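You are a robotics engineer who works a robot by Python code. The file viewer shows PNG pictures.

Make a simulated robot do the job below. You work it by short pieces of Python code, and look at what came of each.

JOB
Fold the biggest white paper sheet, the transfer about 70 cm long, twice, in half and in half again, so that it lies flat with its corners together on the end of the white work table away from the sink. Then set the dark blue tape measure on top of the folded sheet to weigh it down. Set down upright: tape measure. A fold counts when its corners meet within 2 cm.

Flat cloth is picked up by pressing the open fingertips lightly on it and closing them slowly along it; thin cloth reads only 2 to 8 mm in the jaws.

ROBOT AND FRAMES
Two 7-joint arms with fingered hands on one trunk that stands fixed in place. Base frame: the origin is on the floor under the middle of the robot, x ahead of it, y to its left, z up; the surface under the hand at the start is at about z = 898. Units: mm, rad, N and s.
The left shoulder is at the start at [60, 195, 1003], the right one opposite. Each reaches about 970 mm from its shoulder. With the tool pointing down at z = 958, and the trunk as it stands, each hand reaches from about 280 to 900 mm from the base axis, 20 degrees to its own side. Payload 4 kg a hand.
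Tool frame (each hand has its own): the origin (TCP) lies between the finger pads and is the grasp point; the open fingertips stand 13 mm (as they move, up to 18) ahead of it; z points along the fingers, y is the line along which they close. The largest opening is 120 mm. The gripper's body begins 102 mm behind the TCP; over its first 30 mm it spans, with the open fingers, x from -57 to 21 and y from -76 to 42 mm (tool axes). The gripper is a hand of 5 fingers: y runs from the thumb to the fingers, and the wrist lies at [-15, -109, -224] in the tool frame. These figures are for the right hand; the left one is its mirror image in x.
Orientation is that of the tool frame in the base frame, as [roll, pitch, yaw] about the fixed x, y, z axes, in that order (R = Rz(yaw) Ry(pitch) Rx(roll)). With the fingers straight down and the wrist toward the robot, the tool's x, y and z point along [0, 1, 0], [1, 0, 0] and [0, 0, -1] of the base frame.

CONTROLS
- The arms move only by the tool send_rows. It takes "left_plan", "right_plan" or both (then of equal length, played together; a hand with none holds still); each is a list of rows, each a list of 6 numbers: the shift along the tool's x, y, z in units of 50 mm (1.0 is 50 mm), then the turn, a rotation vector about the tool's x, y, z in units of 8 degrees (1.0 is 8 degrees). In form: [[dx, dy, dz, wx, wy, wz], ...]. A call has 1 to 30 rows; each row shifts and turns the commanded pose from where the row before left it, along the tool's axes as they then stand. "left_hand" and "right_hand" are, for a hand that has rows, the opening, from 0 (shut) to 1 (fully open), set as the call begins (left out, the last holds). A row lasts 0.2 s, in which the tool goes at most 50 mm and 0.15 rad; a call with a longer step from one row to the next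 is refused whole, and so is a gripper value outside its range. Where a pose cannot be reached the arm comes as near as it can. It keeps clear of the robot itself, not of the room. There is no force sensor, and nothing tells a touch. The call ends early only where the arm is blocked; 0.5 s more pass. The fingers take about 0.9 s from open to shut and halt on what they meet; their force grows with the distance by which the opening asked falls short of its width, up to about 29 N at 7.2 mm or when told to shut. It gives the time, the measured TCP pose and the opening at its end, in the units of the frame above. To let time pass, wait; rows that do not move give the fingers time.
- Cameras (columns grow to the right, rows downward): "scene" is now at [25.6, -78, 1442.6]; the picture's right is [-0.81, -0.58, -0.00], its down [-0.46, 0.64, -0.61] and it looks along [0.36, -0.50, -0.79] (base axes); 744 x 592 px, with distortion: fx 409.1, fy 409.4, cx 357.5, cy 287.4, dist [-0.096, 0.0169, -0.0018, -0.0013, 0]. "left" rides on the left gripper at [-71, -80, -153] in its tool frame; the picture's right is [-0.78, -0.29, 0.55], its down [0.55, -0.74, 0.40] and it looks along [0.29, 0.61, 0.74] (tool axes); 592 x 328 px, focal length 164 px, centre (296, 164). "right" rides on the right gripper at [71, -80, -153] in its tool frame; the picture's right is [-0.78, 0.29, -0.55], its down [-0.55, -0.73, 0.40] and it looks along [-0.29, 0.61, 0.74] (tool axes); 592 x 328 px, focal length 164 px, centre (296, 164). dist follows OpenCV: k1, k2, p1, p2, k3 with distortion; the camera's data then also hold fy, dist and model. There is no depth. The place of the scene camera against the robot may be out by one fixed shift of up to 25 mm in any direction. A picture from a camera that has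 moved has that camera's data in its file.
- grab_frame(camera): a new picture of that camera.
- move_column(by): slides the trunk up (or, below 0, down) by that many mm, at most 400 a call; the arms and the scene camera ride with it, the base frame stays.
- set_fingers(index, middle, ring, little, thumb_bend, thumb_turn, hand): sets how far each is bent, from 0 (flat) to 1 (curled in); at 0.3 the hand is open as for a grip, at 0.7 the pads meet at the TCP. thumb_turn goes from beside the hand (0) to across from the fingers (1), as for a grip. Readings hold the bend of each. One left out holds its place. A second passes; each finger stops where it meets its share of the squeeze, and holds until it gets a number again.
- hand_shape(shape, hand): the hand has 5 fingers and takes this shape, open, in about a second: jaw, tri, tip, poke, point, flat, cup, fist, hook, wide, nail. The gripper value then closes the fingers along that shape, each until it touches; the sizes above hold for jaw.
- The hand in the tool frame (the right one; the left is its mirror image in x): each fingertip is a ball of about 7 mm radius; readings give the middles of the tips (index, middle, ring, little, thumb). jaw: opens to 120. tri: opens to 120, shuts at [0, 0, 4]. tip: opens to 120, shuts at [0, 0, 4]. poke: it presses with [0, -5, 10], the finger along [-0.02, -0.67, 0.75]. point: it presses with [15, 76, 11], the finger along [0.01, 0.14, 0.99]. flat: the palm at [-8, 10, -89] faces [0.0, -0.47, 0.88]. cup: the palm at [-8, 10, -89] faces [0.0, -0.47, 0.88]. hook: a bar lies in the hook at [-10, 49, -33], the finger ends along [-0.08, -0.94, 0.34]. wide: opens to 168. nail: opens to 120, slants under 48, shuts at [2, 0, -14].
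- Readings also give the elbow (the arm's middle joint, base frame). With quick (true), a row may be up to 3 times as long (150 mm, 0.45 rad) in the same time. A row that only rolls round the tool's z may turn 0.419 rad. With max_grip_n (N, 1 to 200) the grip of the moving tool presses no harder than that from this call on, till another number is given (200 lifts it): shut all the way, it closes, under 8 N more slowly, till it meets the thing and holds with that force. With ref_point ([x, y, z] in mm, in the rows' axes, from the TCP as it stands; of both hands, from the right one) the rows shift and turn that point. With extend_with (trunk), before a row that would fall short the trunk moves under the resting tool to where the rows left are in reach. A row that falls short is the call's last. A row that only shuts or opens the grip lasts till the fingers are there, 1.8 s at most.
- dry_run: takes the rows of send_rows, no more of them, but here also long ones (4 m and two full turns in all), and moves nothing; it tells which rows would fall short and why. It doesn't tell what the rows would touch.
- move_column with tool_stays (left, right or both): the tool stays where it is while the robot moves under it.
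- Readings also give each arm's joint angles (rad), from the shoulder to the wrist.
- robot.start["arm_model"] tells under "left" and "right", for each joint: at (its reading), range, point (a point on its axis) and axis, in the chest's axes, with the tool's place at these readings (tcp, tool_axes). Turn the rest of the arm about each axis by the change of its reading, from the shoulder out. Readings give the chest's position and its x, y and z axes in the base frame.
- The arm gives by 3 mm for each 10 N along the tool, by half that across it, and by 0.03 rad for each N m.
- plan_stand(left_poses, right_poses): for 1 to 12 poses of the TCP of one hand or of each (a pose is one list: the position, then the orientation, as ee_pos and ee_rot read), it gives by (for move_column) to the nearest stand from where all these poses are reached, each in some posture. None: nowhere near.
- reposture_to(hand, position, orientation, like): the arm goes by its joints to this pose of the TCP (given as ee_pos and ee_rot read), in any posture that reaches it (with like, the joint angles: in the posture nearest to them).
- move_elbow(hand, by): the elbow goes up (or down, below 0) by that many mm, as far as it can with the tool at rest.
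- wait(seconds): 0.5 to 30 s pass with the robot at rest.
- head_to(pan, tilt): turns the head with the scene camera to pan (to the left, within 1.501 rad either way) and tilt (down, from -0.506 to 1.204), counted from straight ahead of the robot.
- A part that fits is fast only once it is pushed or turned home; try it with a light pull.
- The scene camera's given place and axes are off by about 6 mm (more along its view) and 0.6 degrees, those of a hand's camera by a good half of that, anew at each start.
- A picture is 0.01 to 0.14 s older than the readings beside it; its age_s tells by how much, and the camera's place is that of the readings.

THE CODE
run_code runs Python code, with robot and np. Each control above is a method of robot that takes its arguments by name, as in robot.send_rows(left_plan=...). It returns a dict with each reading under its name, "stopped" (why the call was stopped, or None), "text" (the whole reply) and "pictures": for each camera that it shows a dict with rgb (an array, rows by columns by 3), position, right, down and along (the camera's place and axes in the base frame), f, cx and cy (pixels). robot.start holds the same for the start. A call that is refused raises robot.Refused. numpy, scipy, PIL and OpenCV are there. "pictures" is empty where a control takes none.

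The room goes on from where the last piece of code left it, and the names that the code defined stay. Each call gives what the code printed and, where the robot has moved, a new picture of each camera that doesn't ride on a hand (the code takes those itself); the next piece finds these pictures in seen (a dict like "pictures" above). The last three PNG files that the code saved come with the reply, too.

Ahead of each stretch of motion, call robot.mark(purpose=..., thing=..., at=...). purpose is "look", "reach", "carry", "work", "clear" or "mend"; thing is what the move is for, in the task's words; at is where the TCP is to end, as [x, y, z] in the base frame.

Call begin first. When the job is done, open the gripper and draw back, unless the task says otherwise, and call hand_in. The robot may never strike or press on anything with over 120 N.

Request:
begin()

```text
The code runs in /workdir/runs/start0.
clock: 0.0
left_ee_pos: [558.8, -82.7, 1114.3]
left_ee_rot: [-3.141, 0.0, 1.569]
left_width: 119.9
left_shape: jaw
left_bend: [0.3, 0.3, 0.3, 0.3, 0.3, 0.97]
left_fingertips: [[-5.7, 67.5, 5.9], [11.4, 67.3, 4.9], [29.1, 67.1, 0.3], [43.3, 68.7, -18.0], [0.0, -67.2, 2.0]]
left_joint angles: [-1.546, 0.805, -1.166, 1.456, 0.119, 0.908, 0.503]
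left_elbow: [99.8, 27.1, 1313.5]
right_ee_pos: [335.1, -450.6, 1104.7]
right_ee_rot: [-3.139, 0.0, 1.572]
right_width: 119.5
right_shape: jaw
right_bend: [0.3, 0.3, 0.3, 0.3, 0.3, 0.97]
right_fingertips: [[6.2, 67.1, 5.0], [-10.3, 66.9, 5.7], [-28.1, 68.6, 0.5], [-42.6, 68.8, -18.5], [-0.1, -67.4, 2.1]]
right_joint angles: [0.592, -0.501, 0.106, 1.96, 0.103, 0.958, -0.625]
right_elbow: [-53.8, -232.7, 1336.1]
trunk travel left (down, up): [-425.0, 165.0]
chest position: [0.5, -1.0, 1003.7]
chest axes: [[1.0, 0.0, -0.0007], [0.0, 1.0, 0.0013], [0.0007, -0.0013, 1.0]]
head pan, tilt: [-0.949, 0.913]
at 0 s; pictures: scene
```

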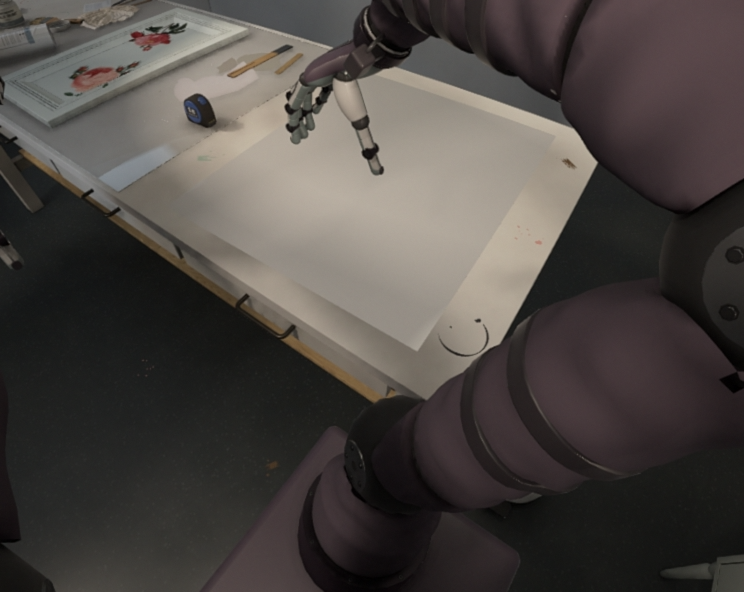

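```python
import numpy as np, cv2, json
from PIL import Image
print(robot.start.keys())
for k,v in robot.start.items():
    if k not in ('pictures',):
        print(k, v)
P={}
for c in ['scene','left','right']:
    r=robot.grab_frame(camera=c)
    print(r.keys())
    p=r['pictures'][c] if 'pictures' in r else r
    P[c]=p
    print({k:v for k,v in p.items() if k!='rgb'})
    im=Image.fromarray(p['rgb']); im=im.resize((im.width*2,im.height*2),Image.LANCZOS); im.save(f'{c}0.png')
```

```text
dict_keys(['stopped', 'text', 'clock', 'left_ee_pos', 'left_ee_rot', 'left_width', 'left_shape', 'left_bend', 'left_fingertips', 'left_joint angles', 'left_elbow', 'right_ee_pos', 'right_ee_rot', 'right_width', 'right_shape', 'right_bend', 'right_fingertips', 'right_joint angles', 'right_elbow', 'trunk travel left (down, up)', 'chest position', 'chest axes', 'head pan, tilt', 'pictures', 'arm_model'])
stopped None
text clock: 0.0
left_ee_pos: [558.8, -82.7, 1114.3]
left_ee_rot: [-3.141, 0.0, 1.569]
left_width: 119.9
left_shape: jaw
left_bend: [0.3, 0.3, 0.3, 0.3, 0.3, 0.97]
left_fingertips: [[-5.7, 67.5, 5.9], [11.4, 67.3, 4.9], [29.1, 67.1, 0.3], [43.3, 68.7, -18.0], [0.0, -67.2, 2.0]]
left_joint angles: [-1.546, 0.805, -1.166, 1.456, 0.119, 0.908, 0.503]
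left_elbow: [99.8, 27.1, 1313.5]
right_ee_pos: [335.1, -450.6, 1104.7]
right_ee_rot: [-3.139, 0.0, 1.572]
right_width: 119.5
right_shape: jaw
right_bend: [0.3, 0.3, 0.3, 0.3, 0.3, 0.97]
right_fingertips: [[6.2, 67.1, 5.0], [-10.3, 66.9, 5.7], [-28.1, 68.6, 0.5], [-42.6, 68.8, -18.5], [-0.1, -67.4, 2.1]]
right_joint angles: [0.592, -0.501, 0.106, 1.96, 0.103, 0.958, -0.625]
right_elbow: [-53.8, -232.7, 1336.1]
trunk travel left (down, up): [-425.0, 165.0]
chest position: [0.5, -1.0, 1003.7]
chest axes: [[1.0, 0.0, -0.0007], [0.0, 1.0, 0.0013], [0.0007, -0.0013, 1.0]]
head pan, tilt: [-0.949, 0.913]
clock 0.0
left_ee_pos [558.8, -82.7, 1114.3]
left_ee_rot [-3.141, 0.0, 1.569]
left_width 119.9
left_shape jaw
left_bend [0.3, 0.3, 0.3, 0.3, 0.3, 0.97]
left_fingertips [[-5.7, 67.5, 5.9], [11.4, 67.3, 4.9], [29.1, 67.1, 0.3], [43.3, 68.7, -18.0], [0.0, -67.2, 2.0]]
left_joint angles [-1.546, 0.805, -1.166, 1.456, 0.119, 0.908, 0.503]
left_elbow [99.8, 27.1, 1313.5]
right_ee_pos [335.1, -450.6, 1104.7]
right_ee_rot [-3.139, 0.0, 1.572]
right_width 119.5
right_shape jaw
right_bend [0.3, 0.3, 0.3, 0.3, 0.3, 0.97]
right_fingertips [[6.2, 67.1, 5.0], [-10.3, 66.9, 5.7], [-28.1, 68.6, 0.5], [-42.6, 68.8, -18.5], [-0.1, -67.4, 2.1]]
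right_joint angles [0.592, -0.501, 0.106, 1.96, 0.103, 0.958, -0.625]
right_elbow [-53.8, -232.7, 1336.1]
trunk travel left (down, up) [-425.0, 165.0]
chest position [0.5, -1.0, 1003.7]
chest axes [[1.0, 0.0, -0.0007], [0.0, 1.0, 0.0013], [0.0007, -0.0013, 1.0]]
head pan, tilt [-0.949, 0.913]
arm_model {'left': {'at': [-1.54601, 0.80477, -1.16605, 1.45491, 0.11816, 0.90705, 0.50335], 'range': [[-2.25147, 2.25147], [-1.46608, 2.05949], [-2.56563, 2.56563], [0.03491, 2.56563], [-2.86234, 2.86234], [-2.00713, 2.00713], [-3.00197, 3.00197]], 'point': [[59.4, 138.7, -156.0], [59.3, 195.9, 0.1], [61.1, 149.6, 95.1], [100.3, 29.1, 310.0], [201.2, -28.9, 335.9], [447.9, -63.7, 336.8], [490.1, -63.9, 280.9]], 'axis': [[-0.0006, 0.3441, 0.9389], [0.9997, 0.0233, -0.0079], [-0.0173, 0.4379, -0.8989], [0.3776, 0.8353, 0.3997], [-0.9216, 0.381, 0.0746], [0.3856, 0.8762, 0.2892], [-0.6031, 0.0022, 0.7977]], 'slides': [False, False, False, False, False, False, False], 'tcp': [556.8, -79.3, 113.3], 'tool_axes': [[0.001, 1.0, -0.002], [1.0, -0.001, 0.0016], [0.0016, -0.002, -1.0]]}, 'right': {'at': [0.59167, -0.50004, 0.10681, 1.96, 0.10367, 0.95853, -0.62448], 'range': [[-2.25147, 2.25147], [-1.46608, 2.05949], [-2.56563, 2.56563], [0.03491, 2.56563], [-2.86234, 2.86234], [-2.00713, 2.00713], [-3.00197, 3.00197]], 'point': [[59.4, -136.6, -155.6], [59.3, -193.3, 0.6], [17.2, -198.5, 97.4], [-51.6, -230.7, 335.0], [44.9, -294.2, 364.8], [225.3, -462.0, 328.0], [267.5, -462.1, 272.1]], 'axis': [[0.0006, 0.3417, -0.9398], [0.5576, 0.78, 0.284], [-0.3986, -0.0485, 0.9159], [0.4768, 0.8421, 0.2521], [0.8761, -0.4786, -0.0584], [0.4669, 0.8118, 0.3507], [0.6021, -0.0014, -0.7984]], 'slides': [False, False, False, False, False, False, False], 'tcp': [334.0, -447.4, 104.3], 'tool_axes': [[0.0001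, 1.0, -0.0016], [1.0, -0.0001, 0.0004], [0.0004, -0.0016, -1.0]]}}
dict_keys(['stopped', 'text', 'taken', 'pictures'])
{'position': array([  25.6,  -78. , 1442.6]), 'right': array([-8.126e-01, -5.828e-01, -2.000e-04]), 'down': array([-0.4615,  0.6436, -0.6106]), 'along': array([ 0.356 , -0.4961, -0.792 ]), 'f': 409.1, 'cx': 357.5, 'cy': 287.4, 'fy': 409.4, 'dist': array([-0.096 ,  0.0169, -0.0018, -0.0013,  0.    ]), 'model': 'radial', 'age_s': 0.025}
dict_keys(['stopped', 'text', 'taken', 'pictures'])
{'position': array([ 477.5, -151.5, 1266.7]), 'right': array([-0.2913, -0.7852, -0.5464]), 'down': array([-0.735 ,  0.5493, -0.3975]), 'along': array([ 0.6122,  0.2858, -0.7372]), 'f': 164.0, 'cx': 296.0, 'cy': 164.0, 'age_s': 0.032}
dict_keys(['stopped', 'text', 'taken', 'pictures'])
{'position': array([ 255.8, -378.2, 1258.6]), 'right': array([ 0.2909, -0.7857,  0.5459]), 'down': array([-0.7356, -0.5485, -0.3975]), 'along': array([ 0.6118, -0.2859, -0.7376]), 'f': 164.0, 'cx': 296.0, 'cy': 164.0, 'age_s': 0.026}
at 0 s; pictures: scene0.png, left0.png, right0.png
```

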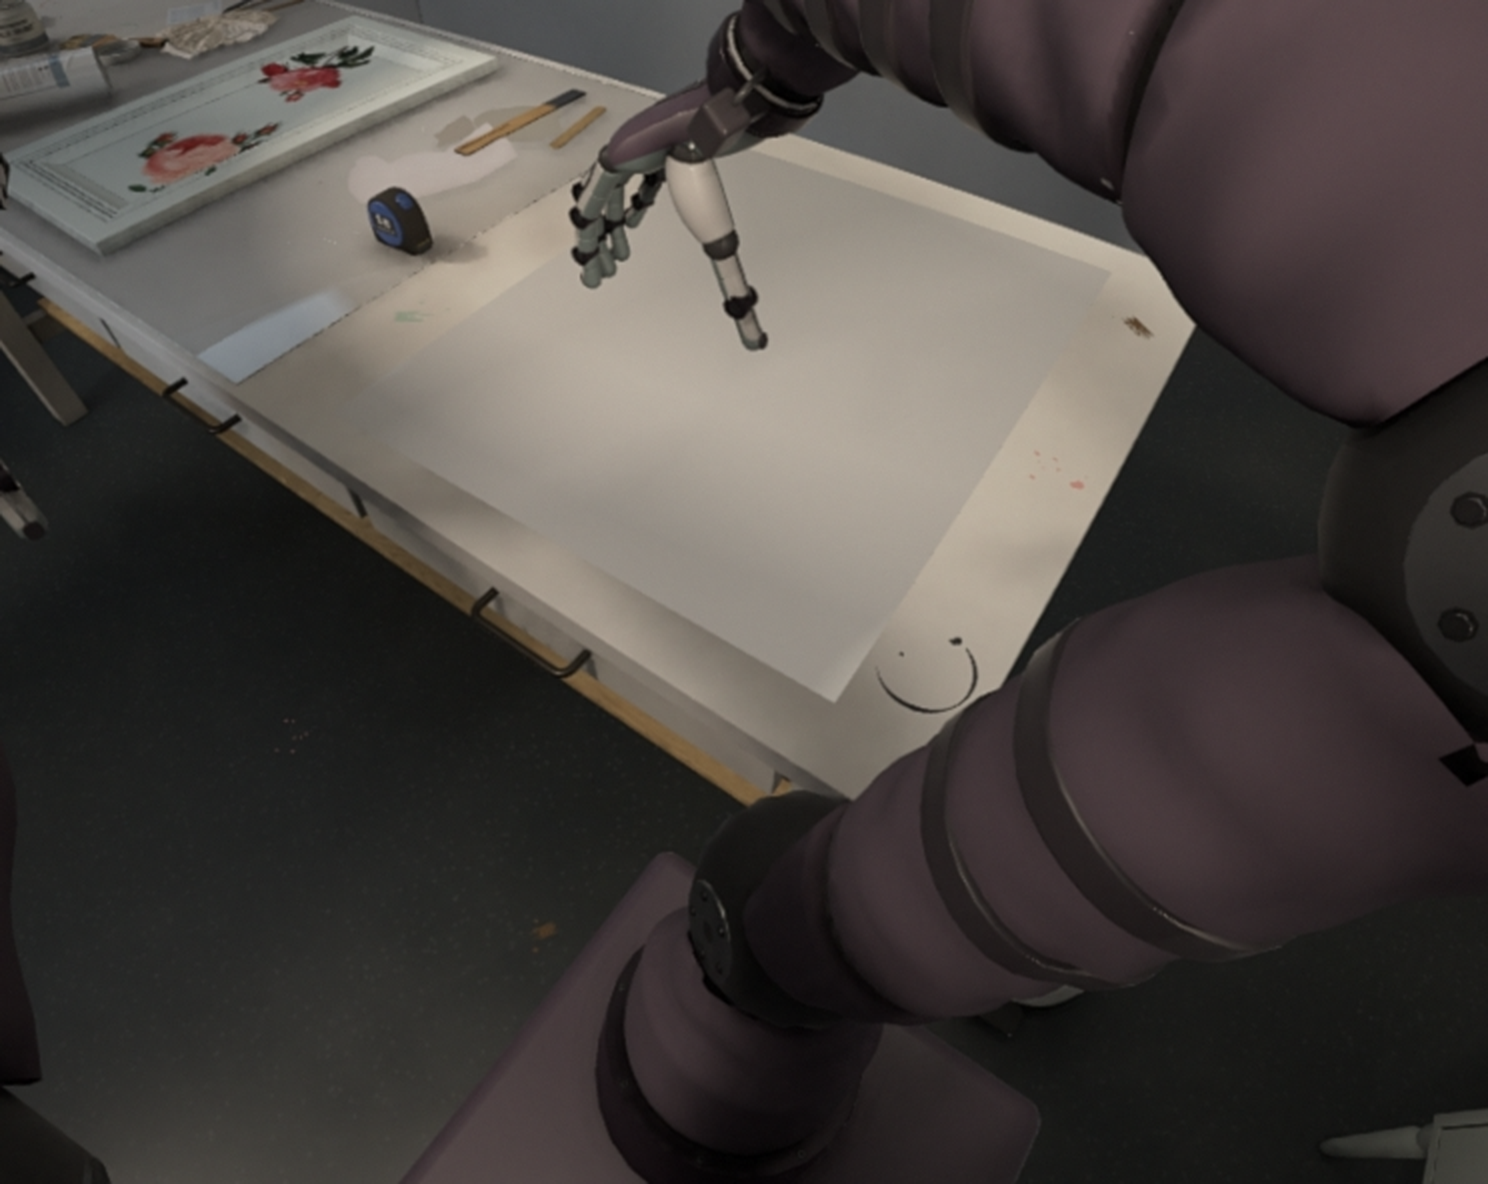

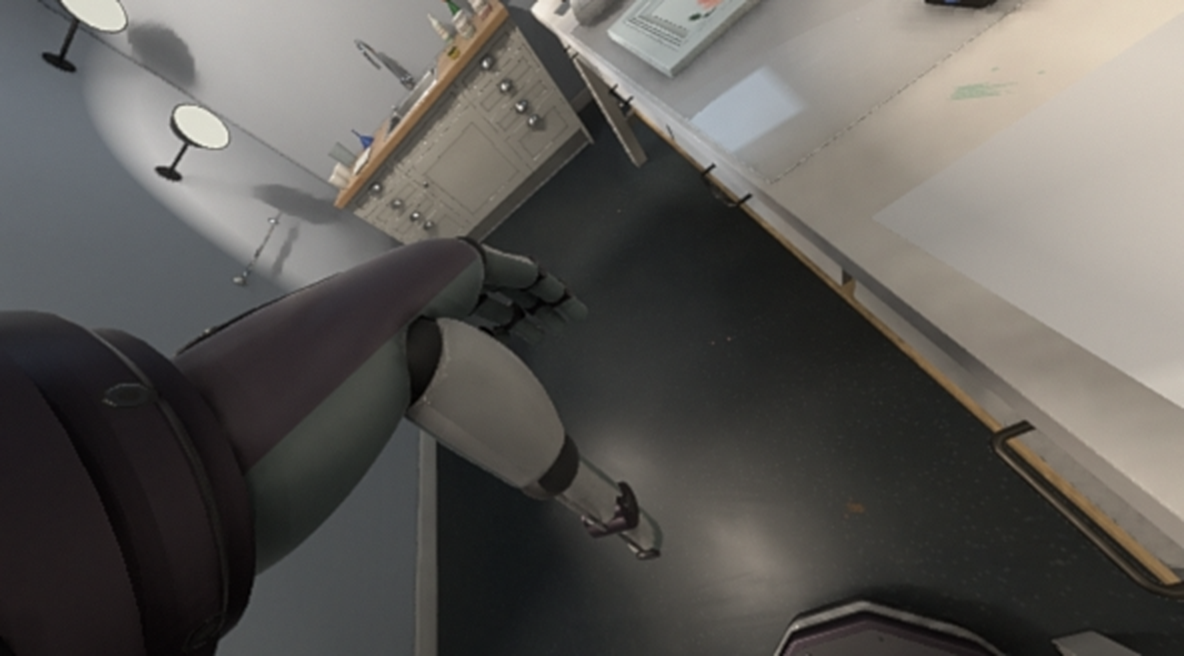

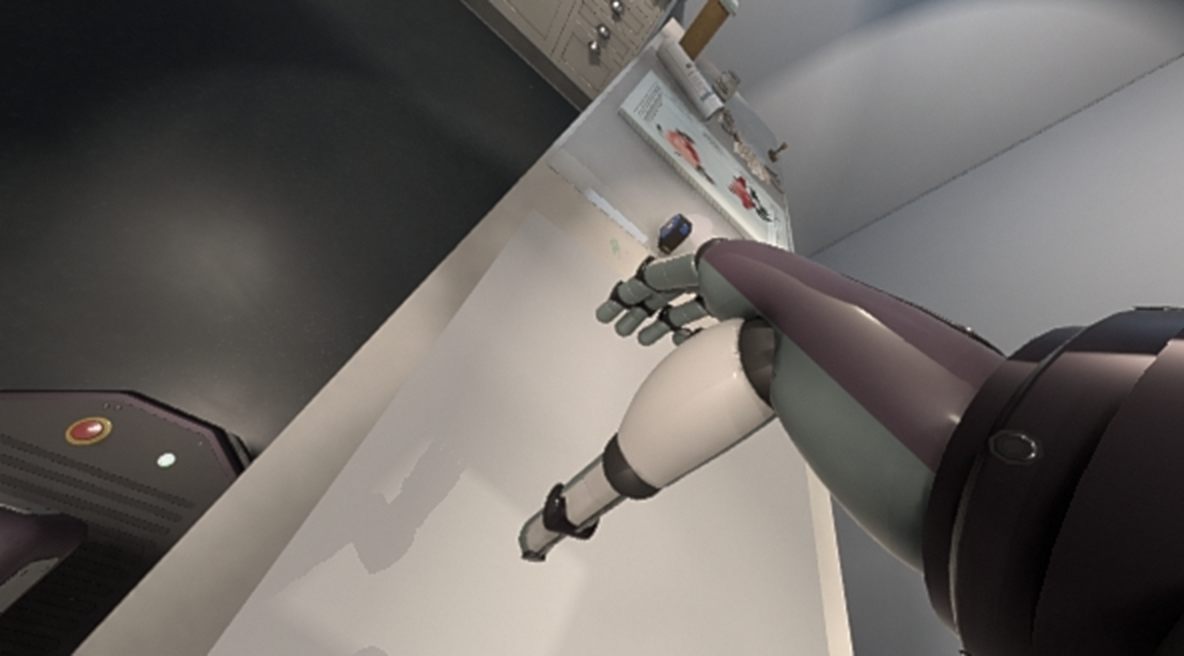

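```python
from scipy.spatial.transform import Rotation as Rot
ZT=898.0
def K(p): return np.array([[p['f'],0,p['cx']],[0,p.get('fy',p['f']),p['cy']],[0,0,1.]])
def D(p): return np.array(p.get('dist',np.zeros(5)),float)
def Rc(p): return np.array([p['right'],p['down'],p['along']],float)
def ray(p,u,v):
    x=cv2.undistortPointsIter(np.array([[[u,v]]],float),K(p),D(p),None,None,(cv2.TERM_CRITERIA_COUNT|cv2.TERM_CRITERIA_EPS,100,1e-9))[0,0]
    d=Rc(p).T@np.array([x[0],x[1],1.]); return d/np.linalg.norm(d)
def hit(p,u,v,z=ZT):
    d=ray(p,u,v); o=np.array(p['position'],float); return o+d*(z-o[2])/d[2]
def proj(p,X):
    X=np.atleast_2d(np.array(X,float)); c=(X-np.array(p['position']))@Rc(p).T
    x=c[:,0]/c[:,2]; y=c[:,1]/c[:,2]; k1,k2,p1,p2,k3=D(p); r2=x*x+y*y
    s=1+k1*r2+k2*r2*r2+k3*r2**3
    xd=x*s+2*p1*x*y+p2*(r2+2*x*x); yd=y*s+p1*(r2+2*y*y)+2*p2*x*y
    uv=np.stack([p['f']*xd+p['cx'],p.get('fy',p['f'])*yd+p['cy']],1); uv[c[:,2]<=1]=-1e4
    return uv
def ortho(p,x0=-300,x1=1100,y0=-1300,y1=-100,s=1.0,z=ZT,grid=True,stretch=None):
    xs=np.arange(x0,x1,1/s); ys=np.arange(y1,y0,-1/s)
    X,Y=np.meshgrid(xs,ys); uv=proj(p,np.stack([X.ravel(),Y.ravel(),np.full(X.size,z)],1)).astype(np.float32)
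    im=cv2.remap(p['rgb'],uv[:,0].reshape(X.shape),uv[:,1].reshape(X.shape),cv2.INTER_CUBIC)
    if stretch: im=np.clip((im.astype(float)-stretch[0])*255/(stretch[1]-stretch[0]),0,255).astype(np.uint8)
    if grid:
        for x in range(int(np.ceil(x0/100))*100,int(x1),100):
            for y in range(int(np.ceil(y0/100))*100,int(y1)+1,100):
                cv2.drawMarker(im,(int((x-x0)*s),int((y1-y)*s)),(255,0,0),cv2.MARKER_CROSS,7,1)
            cv2.putText(im,str(x),(int((x-x0)*s)-12,12),0,0.4,(255,255,0),1)
        for y in range(int(np.ceil(y0/100))*100,int(y1)+1,100):
            cv2.putText(im,str(y),(2,int((y1-y)*s)+4),0,0.4,(255,255,0),1)
    return im
def save(im,n,s=1):
    if s!=1: im=cv2.resize(im,None,fx=s,fy=s,interpolation=cv2.INTER_CUBIC)
    Image.fromarray(im).save(n)
save(ortho(P['scene'],stretch=(60,220)),'o_scene.png')
save(ortho(P['left'],stretch=(60,220)),'o_left.png')
save(ortho(P['right'],stretch=(60,220)),'o_right.png')
for uv in [(417.5,350.5),(555,135.5),(172,205),(201,126)]:
    print(uv,hit(P['scene'],*uv))
print(hit(P['left'],437,108), hit(P['right'],265,105))
```

```text
(417.5, 350.5) [ 126.68993634 -374.21722218  898.        ]
(555, 135.5) [  148.66725613 -1088.97056657   898.        ]
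(172, 205) [ 701.27490105 -370.72886623  898.        ]
(201, 126) [ 886.3679255  -605.13877221  898.        ]
[ 688.38949456 -350.03948676  898.        ] [ 680.3068249  -347.22295101  898.        ]
at 0 s; pictures: o_scene.png, o_left.png, o_right.png
```

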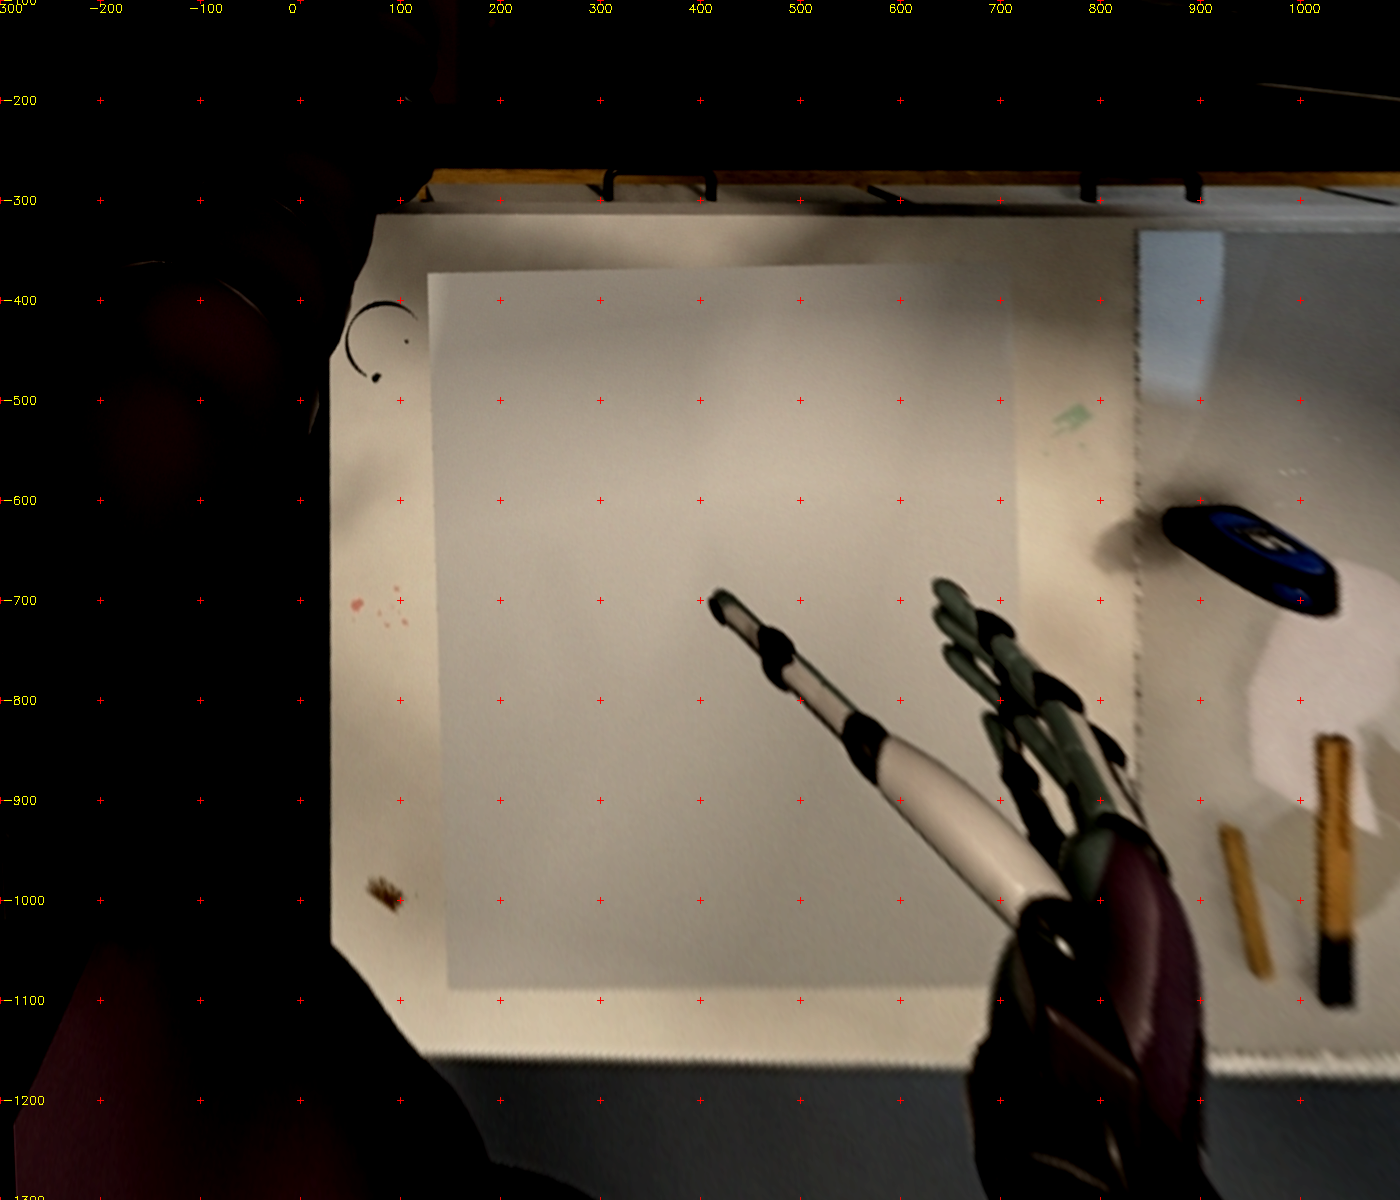

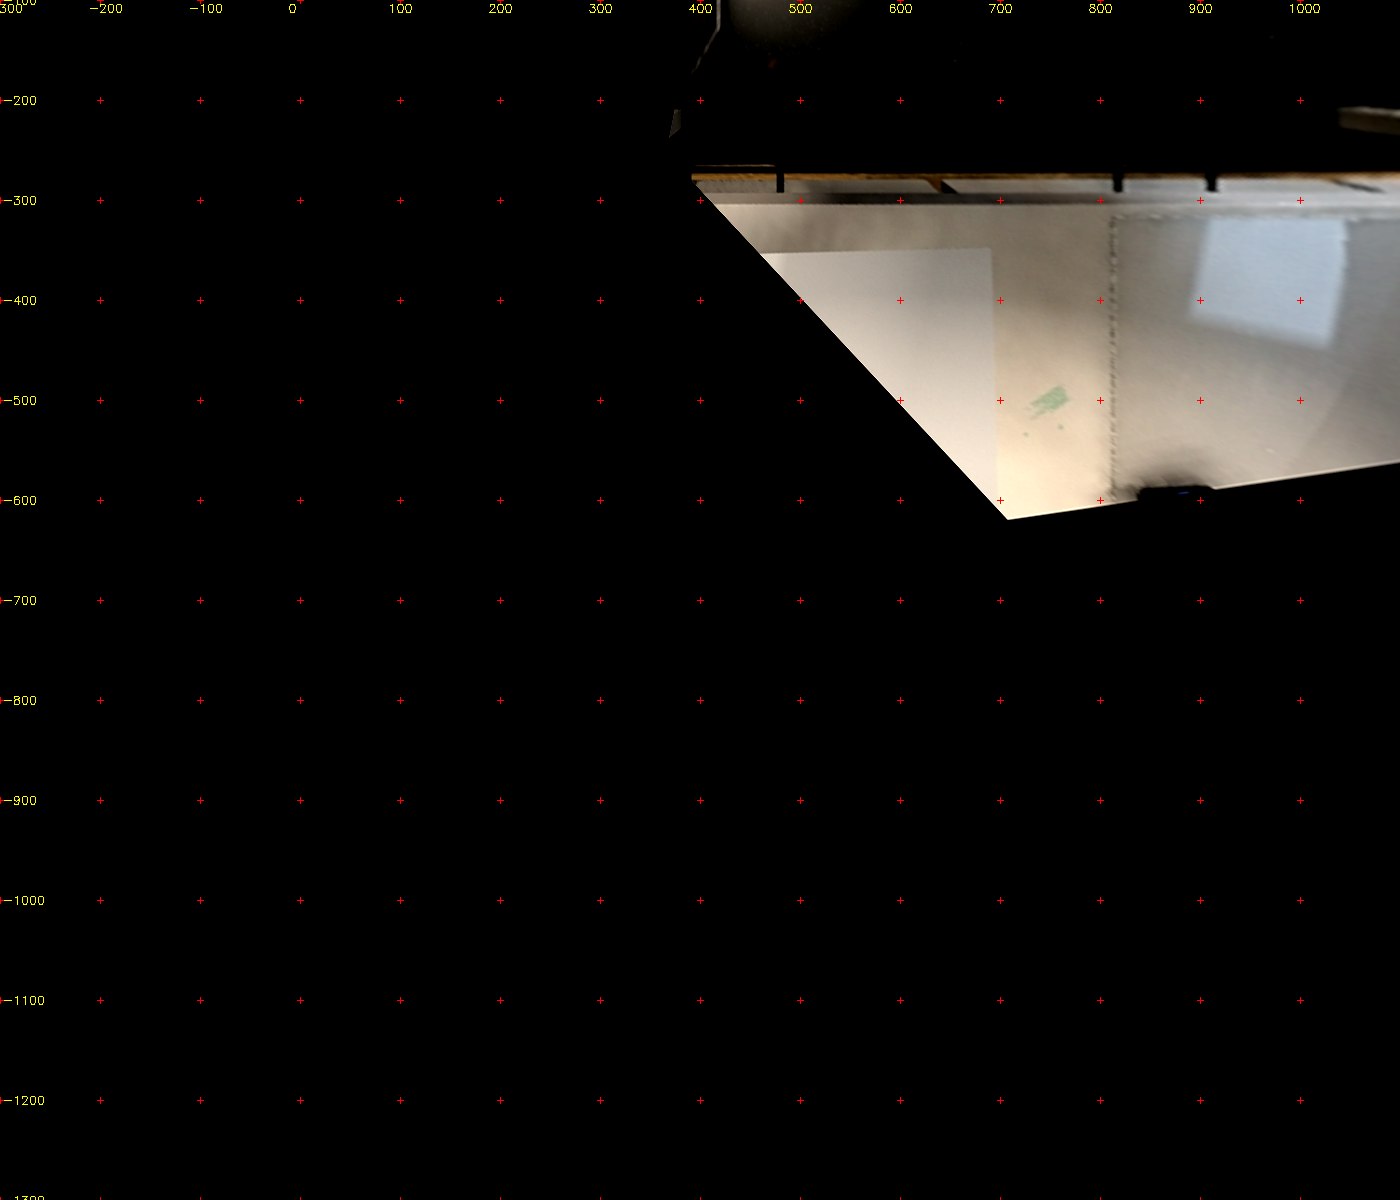

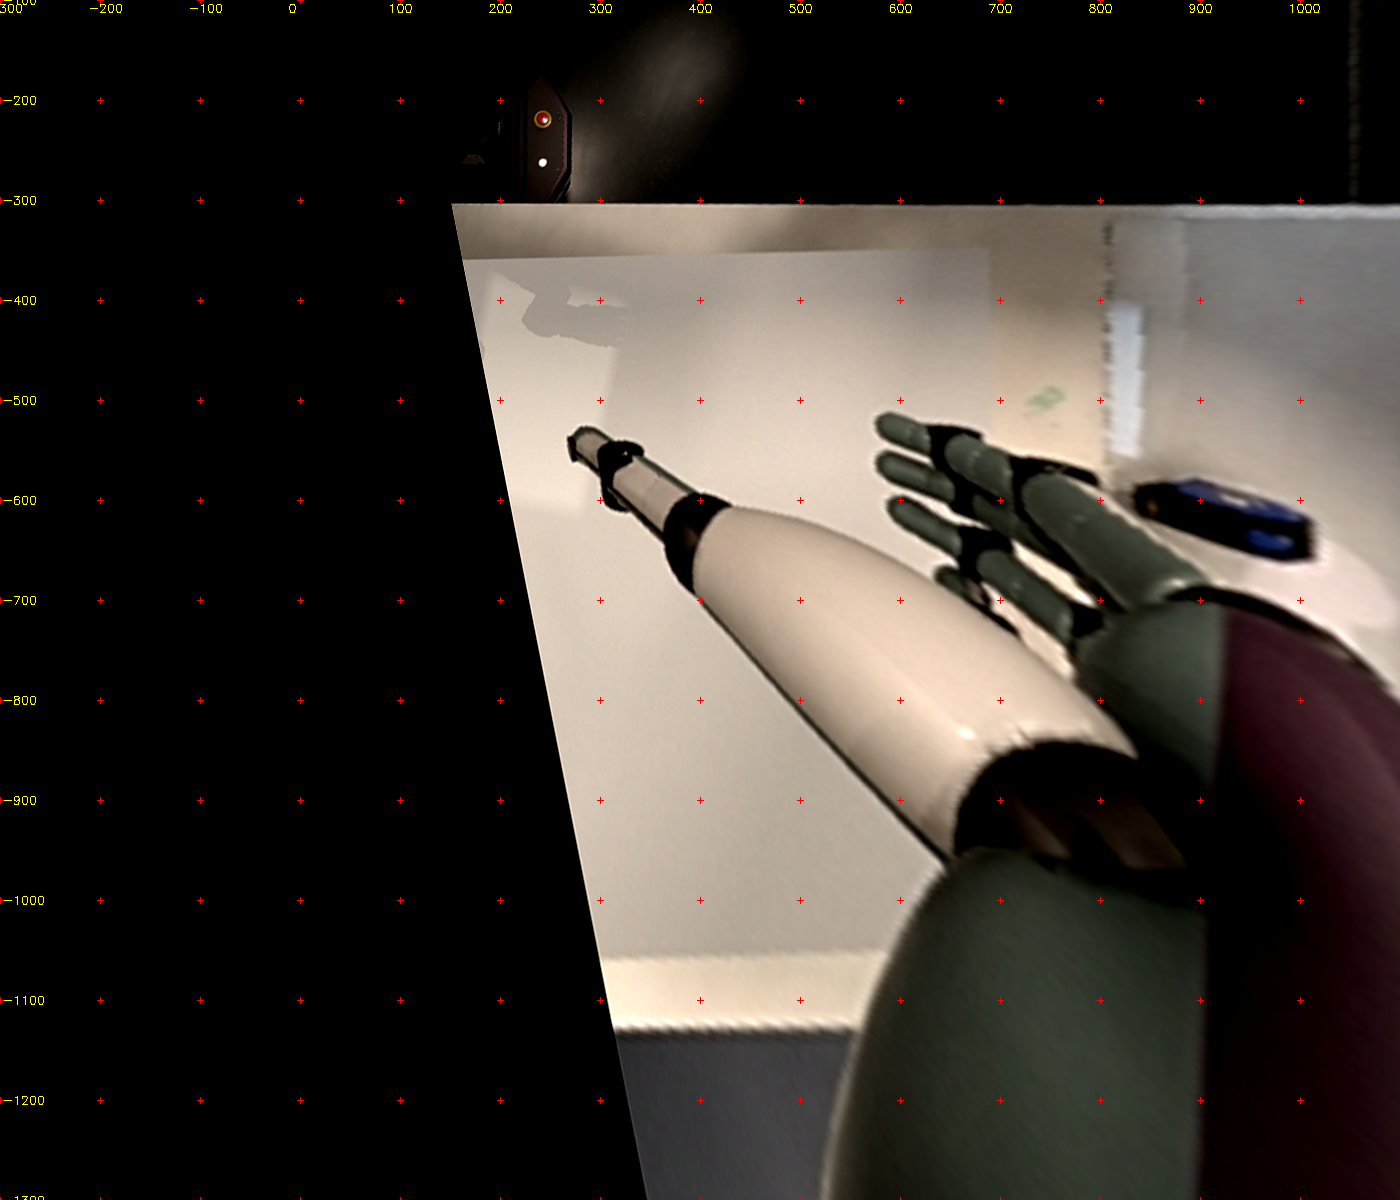

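```python
def grab(c,n=4):
    ps=[robot.grab_frame(camera=c)['pictures'][c] for i in range(n)]
    p=dict(ps[-1]); p['rgb']=np.round(np.mean([q['rgb'].astype(float) for q in ps],0)).astype(np.uint8); return p
P={c:grab(c,8) for c in ['scene','left','right']}
P0=P
def crop(p,u0,v0,u1,v1,s=6,st=None):
    im=p['rgb'][v0:v1,u0:u1]
    if st: im=np.clip((im.astype(float)-st[0])*255/(st[1]-st[0]),0,255).astype(np.uint8)
    return cv2.resize(im,None,fx=s,fy=s,interpolation=cv2.INTER_CUBIC)
def pose_from(r,h):
    return np.array(r[h+'_ee_pos'],float), Rot.from_euler('xyz',r[h+'_ee_rot']).as_matrix()
S=robot.start
im=crop(P['scene'],150,60,420,240,5,(20,210))
pp,RR=pose_from(S,'right')
for t in S['right_fingertips']:
    uv=proj(P['scene'],pp+RR@np.array(t))[0]
    cv2.circle(im,(int((uv[0]-150+.5)*5),int((uv[1]-60+.5)*5)),4,(255,0,0),-1); print(uv)
save(im,'a.png')
im=crop(P['right'],230,80,400,300,5,(20,230))
for t in S['right_fingertips']:
    uv=proj(P['right'],pp+RR@np.array(t))[0]
    cv2.circle(im,(int((uv[0]-230+.5)*5),int((uv[1]-80+.5)*5)),4,(255,0,0),-1); print(uv)
save(im,'b.png')
g=P['scene']['rgb'].astype(float); ch=(g[...,0]-g[...,2])/(g.sum(2)+20)
save(np.clip((cv2.GaussianBlur(ch,(0,0),0.8)-0.01)/0.07*255,0,255).astype(np.uint8),'c.png',2)
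```

```text
[293.79304978 149.48571059]
[301.35515848 144.66501646]
[307.92241588 135.70792685]
[312.97081037 119.80075757]
[372.96502234 178.76968492]
[301.58781218 158.05981372]
[310.36257529 164.9118964 ]
[322.40204656 169.41767136]
[339.57364642 169.80303013]
[267.80600843 270.68503101]
at 0 s; pictures: a.png, b.png, c.png
```

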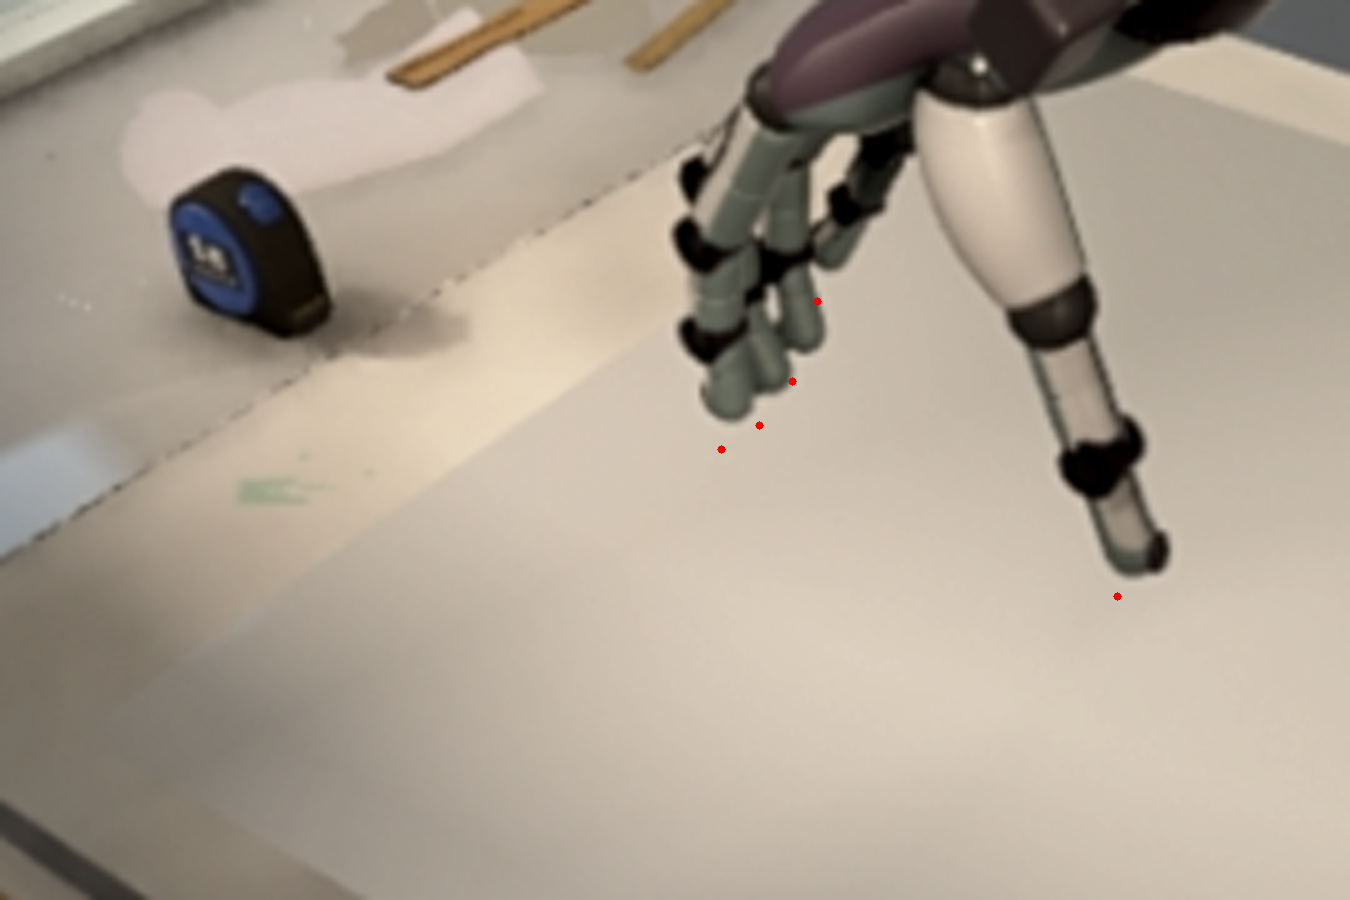

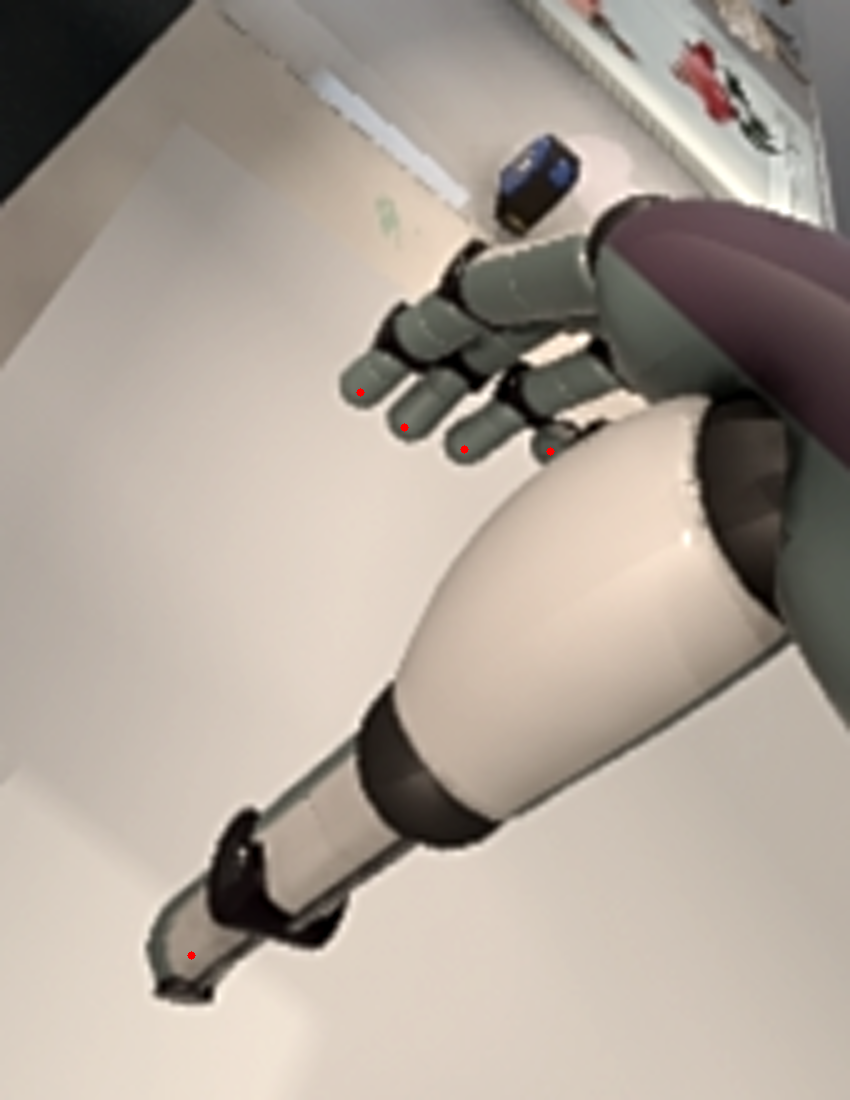

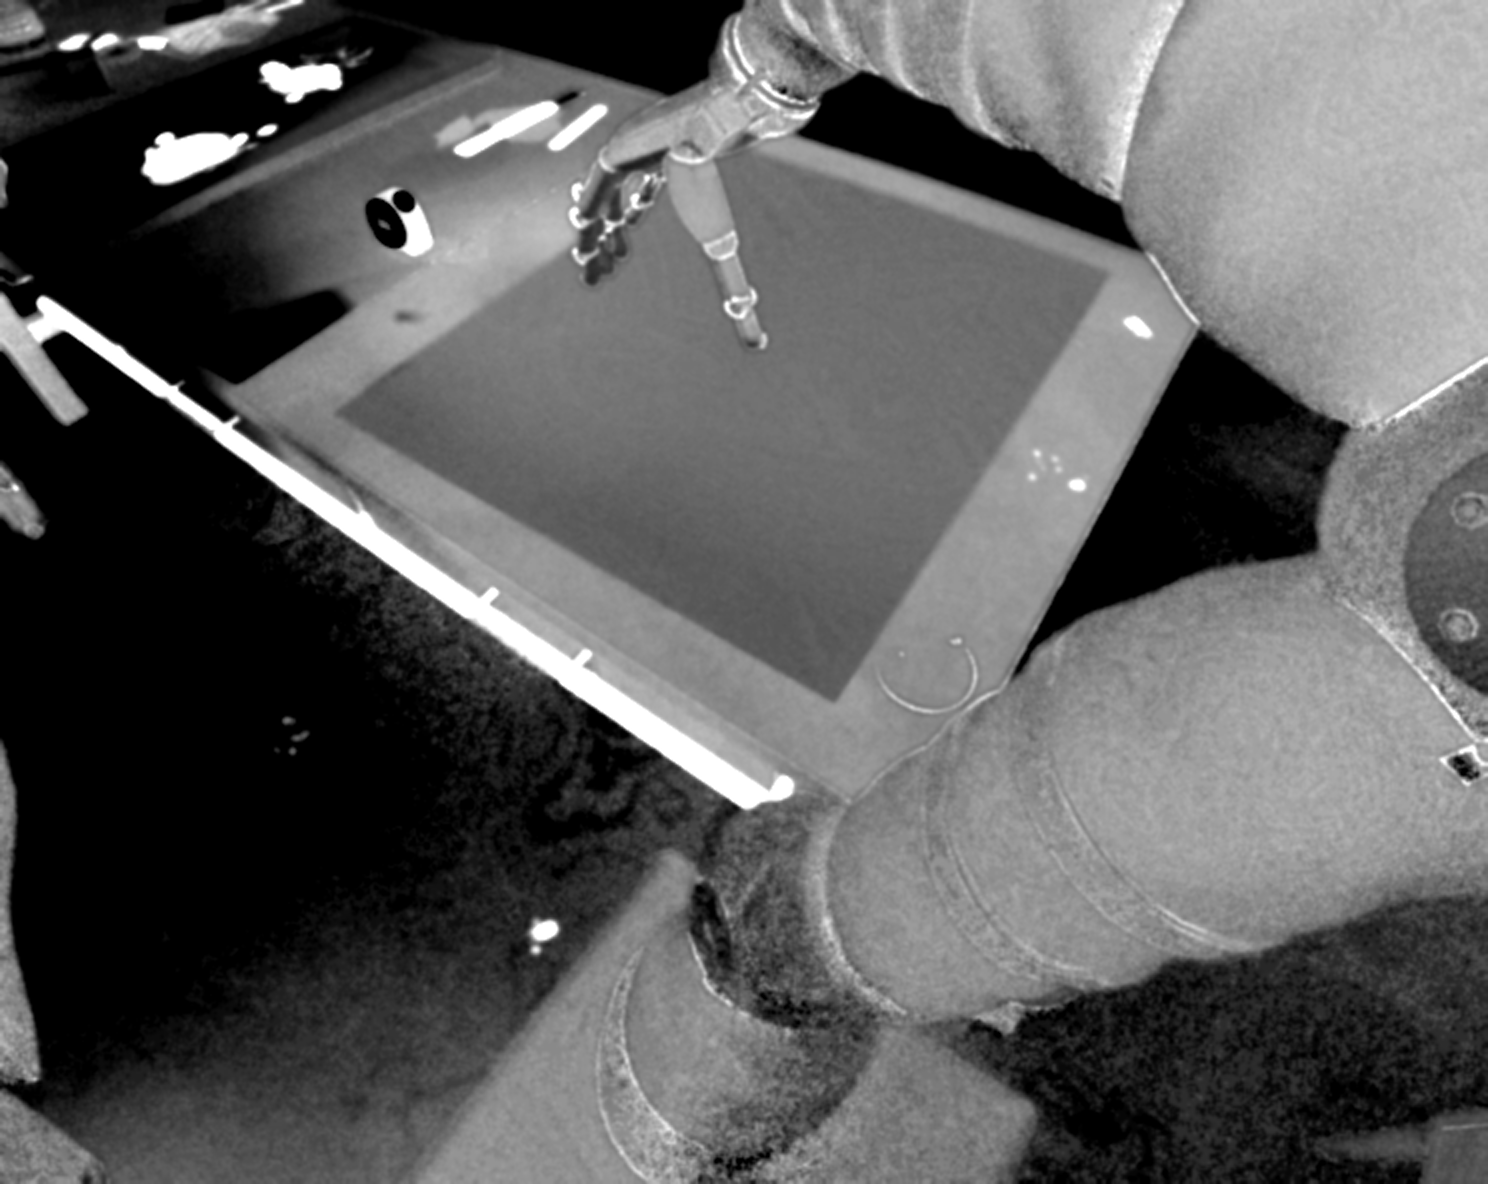

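```python
from scipy.optimize import least_squares
from scipy.ndimage import map_coordinates
def chroma(p,sig=0.7):
    g=p['rgb'].astype(float); ch=(g[...,0]-g[...,2])/(g.sum(2)+20); return cv2.GaussianBlur(ch,(0,0),sig)
def lum(p,sig=0.7): return cv2.GaussianBlur(p['rgb'].astype(float).mean(2),(0,0),sig)
def edge_pts(p,img,A,B,n=14,w=4,z=ZT,sign=0):
    out=[]
    for t in np.linspace(0,1,n):
        X=np.array([*(np.array(A)*(1-t)+np.array(B)*t),z]); X2=X+np.array([*(np.array(B,float)-A),0])*0.01
        u,u2=proj(p,[X,X2]); d=(u2-u)/np.linalg.norm(u2-u); nn=np.array([-d[1],d[0]])
        s=np.arange(-w,w+.01,.25); prof=0
        for k in (-2,-1,0,1,2):
            q=u[None]+s[:,None]*nn+k*d; prof=prof+map_coordinates(img,[q[:,1],q[:,0]],order=3,mode='nearest')
        g=np.gradient(prof); g=np.abs(g) if sign==0 else g*sign
        i=g.argmax()
        if 0<i<len(s)-1: out.append(u+nn*s[i])
    return np.array(out)
obs=[]
ps,pl,pr=P['scene'],P['left'],P['right']
cs,cl,cr=chroma(ps),chroma(pl),chroma(pr)
obs+=[('scene','near',edge_pts(ps,cs,(140,-373),(690,-362))),('scene','left',edge_pts(ps,cs,(128,-390),(148,-1070))),
      ('scene','far',edge_pts(ps,cs,(170,-1088),(660,-1086))),('scene','right',edge_pts(ps,cs,(712,-380),(718,-690))),
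      ('scene','tnear',edge_pts(ps,lum(ps),(140,-314),(800,-316),w=2.5)),('scene','tend',edge_pts(ps,lum(ps),(30,-480),(31,-1020))),('scene','tfar',edge_pts(ps,lum(ps),(150,-1158),(650,-1168))),
      ('left','near',edge_pts(pl,cl,(480,-353),(680,-348))),('left','right',edge_pts(pl,cl,(692,-360),(697,-590))),('left','tnear',edge_pts(pl,lum(pl),(430,-304),(750,-305),w=2.5)),
      ('right','near',edge_pts(pr,cr,(180,-359),(680,-348))),('right','right',edge_pts(pr,cr,(689,-360),(692,-510),w=3)),('right','far',edge_pts(pr,cr,(320,-1058),(570,-1050))),
      ('right','tnear',edge_pts(pr,lum(pr),(170,-303),(800,-306))),('right','tfar',edge_pts(pr,lum(pr),(330,-1130),(540,-1125)))]
tipobs={'scene':[(295.1,138.7),(302.9,133.7),(309.9,125.3),(315.9,109.5),(375.7,169.3)],'right':[(301.9,156.7),(311.5,163.3),(322.9,167.9),(340.1,168.5),(266.7,268.5)]}
tips=np.array([pp+RR@np.array(t) for t in S['right_fingertips']])
def corr(p,x,shift=np.zeros(3)):
    q=dict(p); R0=Rc(p); q['position']=np.array(p['position'])+R0.T@x[:3]+shift
    R1=Rot.from_rotvec(x[3:6]).as_matrix()@R0; q['right'],q['down'],q['along']=R1; return q
def unpack(x):
    return {'scene':corr(ps,x[0:6],x[18:21]),'left':corr(pl,x[6:12]),'right':corr(pr,x[12:18])},x[21],x[22:27],x[27:31]
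def res(x):
    C,z,(cx,cy,a,w,h),(tn,te,tf,ta)=unpack(x); r=[]
    ex=np.array([np.cos(a),np.sin(a)]); ey=np.array([-ex[1],ex[0]]); tx=np.array([np.cos(ta),np.sin(ta)]); ty=np.array([-tx[1],tx[0]])
    L={'near':(ey,ey@[cx,cy]+h/2),'far':(ey,ey@[cx,cy]-h/2),'left':(ex,ex@[cx,cy]-w/2),'right':(ex,ex@[cx,cy]+w/2),'tnear':(ty,tn),'tend':(tx,te),'tfar':(ty,tf)}
    for c,nm,pts in obs:
        n,d=L[nm]
        for u in pts:
            X=hit(C[c],*u,z); X[:2]-=n*(n@X[:2]-d); X2=X+[-n[1],n[0],0]
            a1,a2=proj(C[c],[X,X2]); dd=(a2-a1)/np.linalg.norm(a2-a1); r.append((dd[0]*(u-a1)[1]-dd[1]*(u-a1)[0])/0.5)
    for c in tipobs: r+=list(((proj(C[c],tips)-tipobs[c])/0.8).ravel())
    r+=list(x[0:3]/4)+list(x[3:6]/0.007)+list(x[6:9]/2.5)+list(x[9:12]/0.005)+list(x[12:15]/2.5)+list(x[15:18]/0.005)+list(x[18:21]/14)+[(z-898)/2]
    return np.array(r)
x0=np.zeros(31); x0[21]=898; x0[22:27]=[415,-703,0.02,568,700]; x0[27:31]=[-304,27,-1130,0]
sol=least_squares(res,x0,loss='soft_l1',x_scale=np.array([1]*3+[.002]*3+[1]*3+[.002]*3+[1]*3+[.002]*3+[1]*4+[1,1,.002,1,1,1,1,1,.002]))
np.set_printoptions(precision=4,suppress=True,linewidth=160)
X=sol.x; print(X[0:6],X[6:12],X[12:18],X[18:21],X[21],X[22:27],X[27:31],np.sqrt(np.mean(sol.fun**2)),sep='\n')
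cx,cy,a,w,h=X[22:27]; ex=np.array([np.cos(a),np.sin(a)]); ey=np.array([-ex[1],ex[0]])
for sx,sy in [(-1,1),(1,1),(1,-1),(-1,-1)]: print(np.array([cx,cy])+sx*w/2*ex+sy*h/2*ey)
CAL={'scene':(X[0:6].copy(),X[18:21].copy()),'left':(X[6:12].copy(),np.zeros(3)),'right':(X[12:18].copy(),np.zeros(3))}
```

```text
code4:43: RuntimeWarning: invalid value encountered in divide
  a1,a2=proj(C[c],[X,X2]); dd=(a2-a1)/np.linalg.norm(a2-a1); r.append((dd[0]*(u-a1)[1]-dd[1]*(u-a1)[0])/0.5)
[-0.5983  0.4769  0.4823  0.0065 -0.0103  0.0063]
[ 2.327   1.3188 -0.2757  0.0052 -0.0016 -0.0016]
[-0.1618  2.1511  0.2691 -0.0009  0.0006  0.0036]
[  5.7268   5.4027 -10.0998]
896.5392034653898
[ 414.6927 -705.0664    0.0272  562.9457  701.0343]
[ -304.6543    26.7835 -1132.2494     0.0007]
0.6853825025835374
[ 123.8001 -362.3264]
[ 686.538 -347.031]
[  705.5853 -1047.8065]
[  142.8474 -1063.1019]
at 0 s; pictures: none, as the robot has not moved
```

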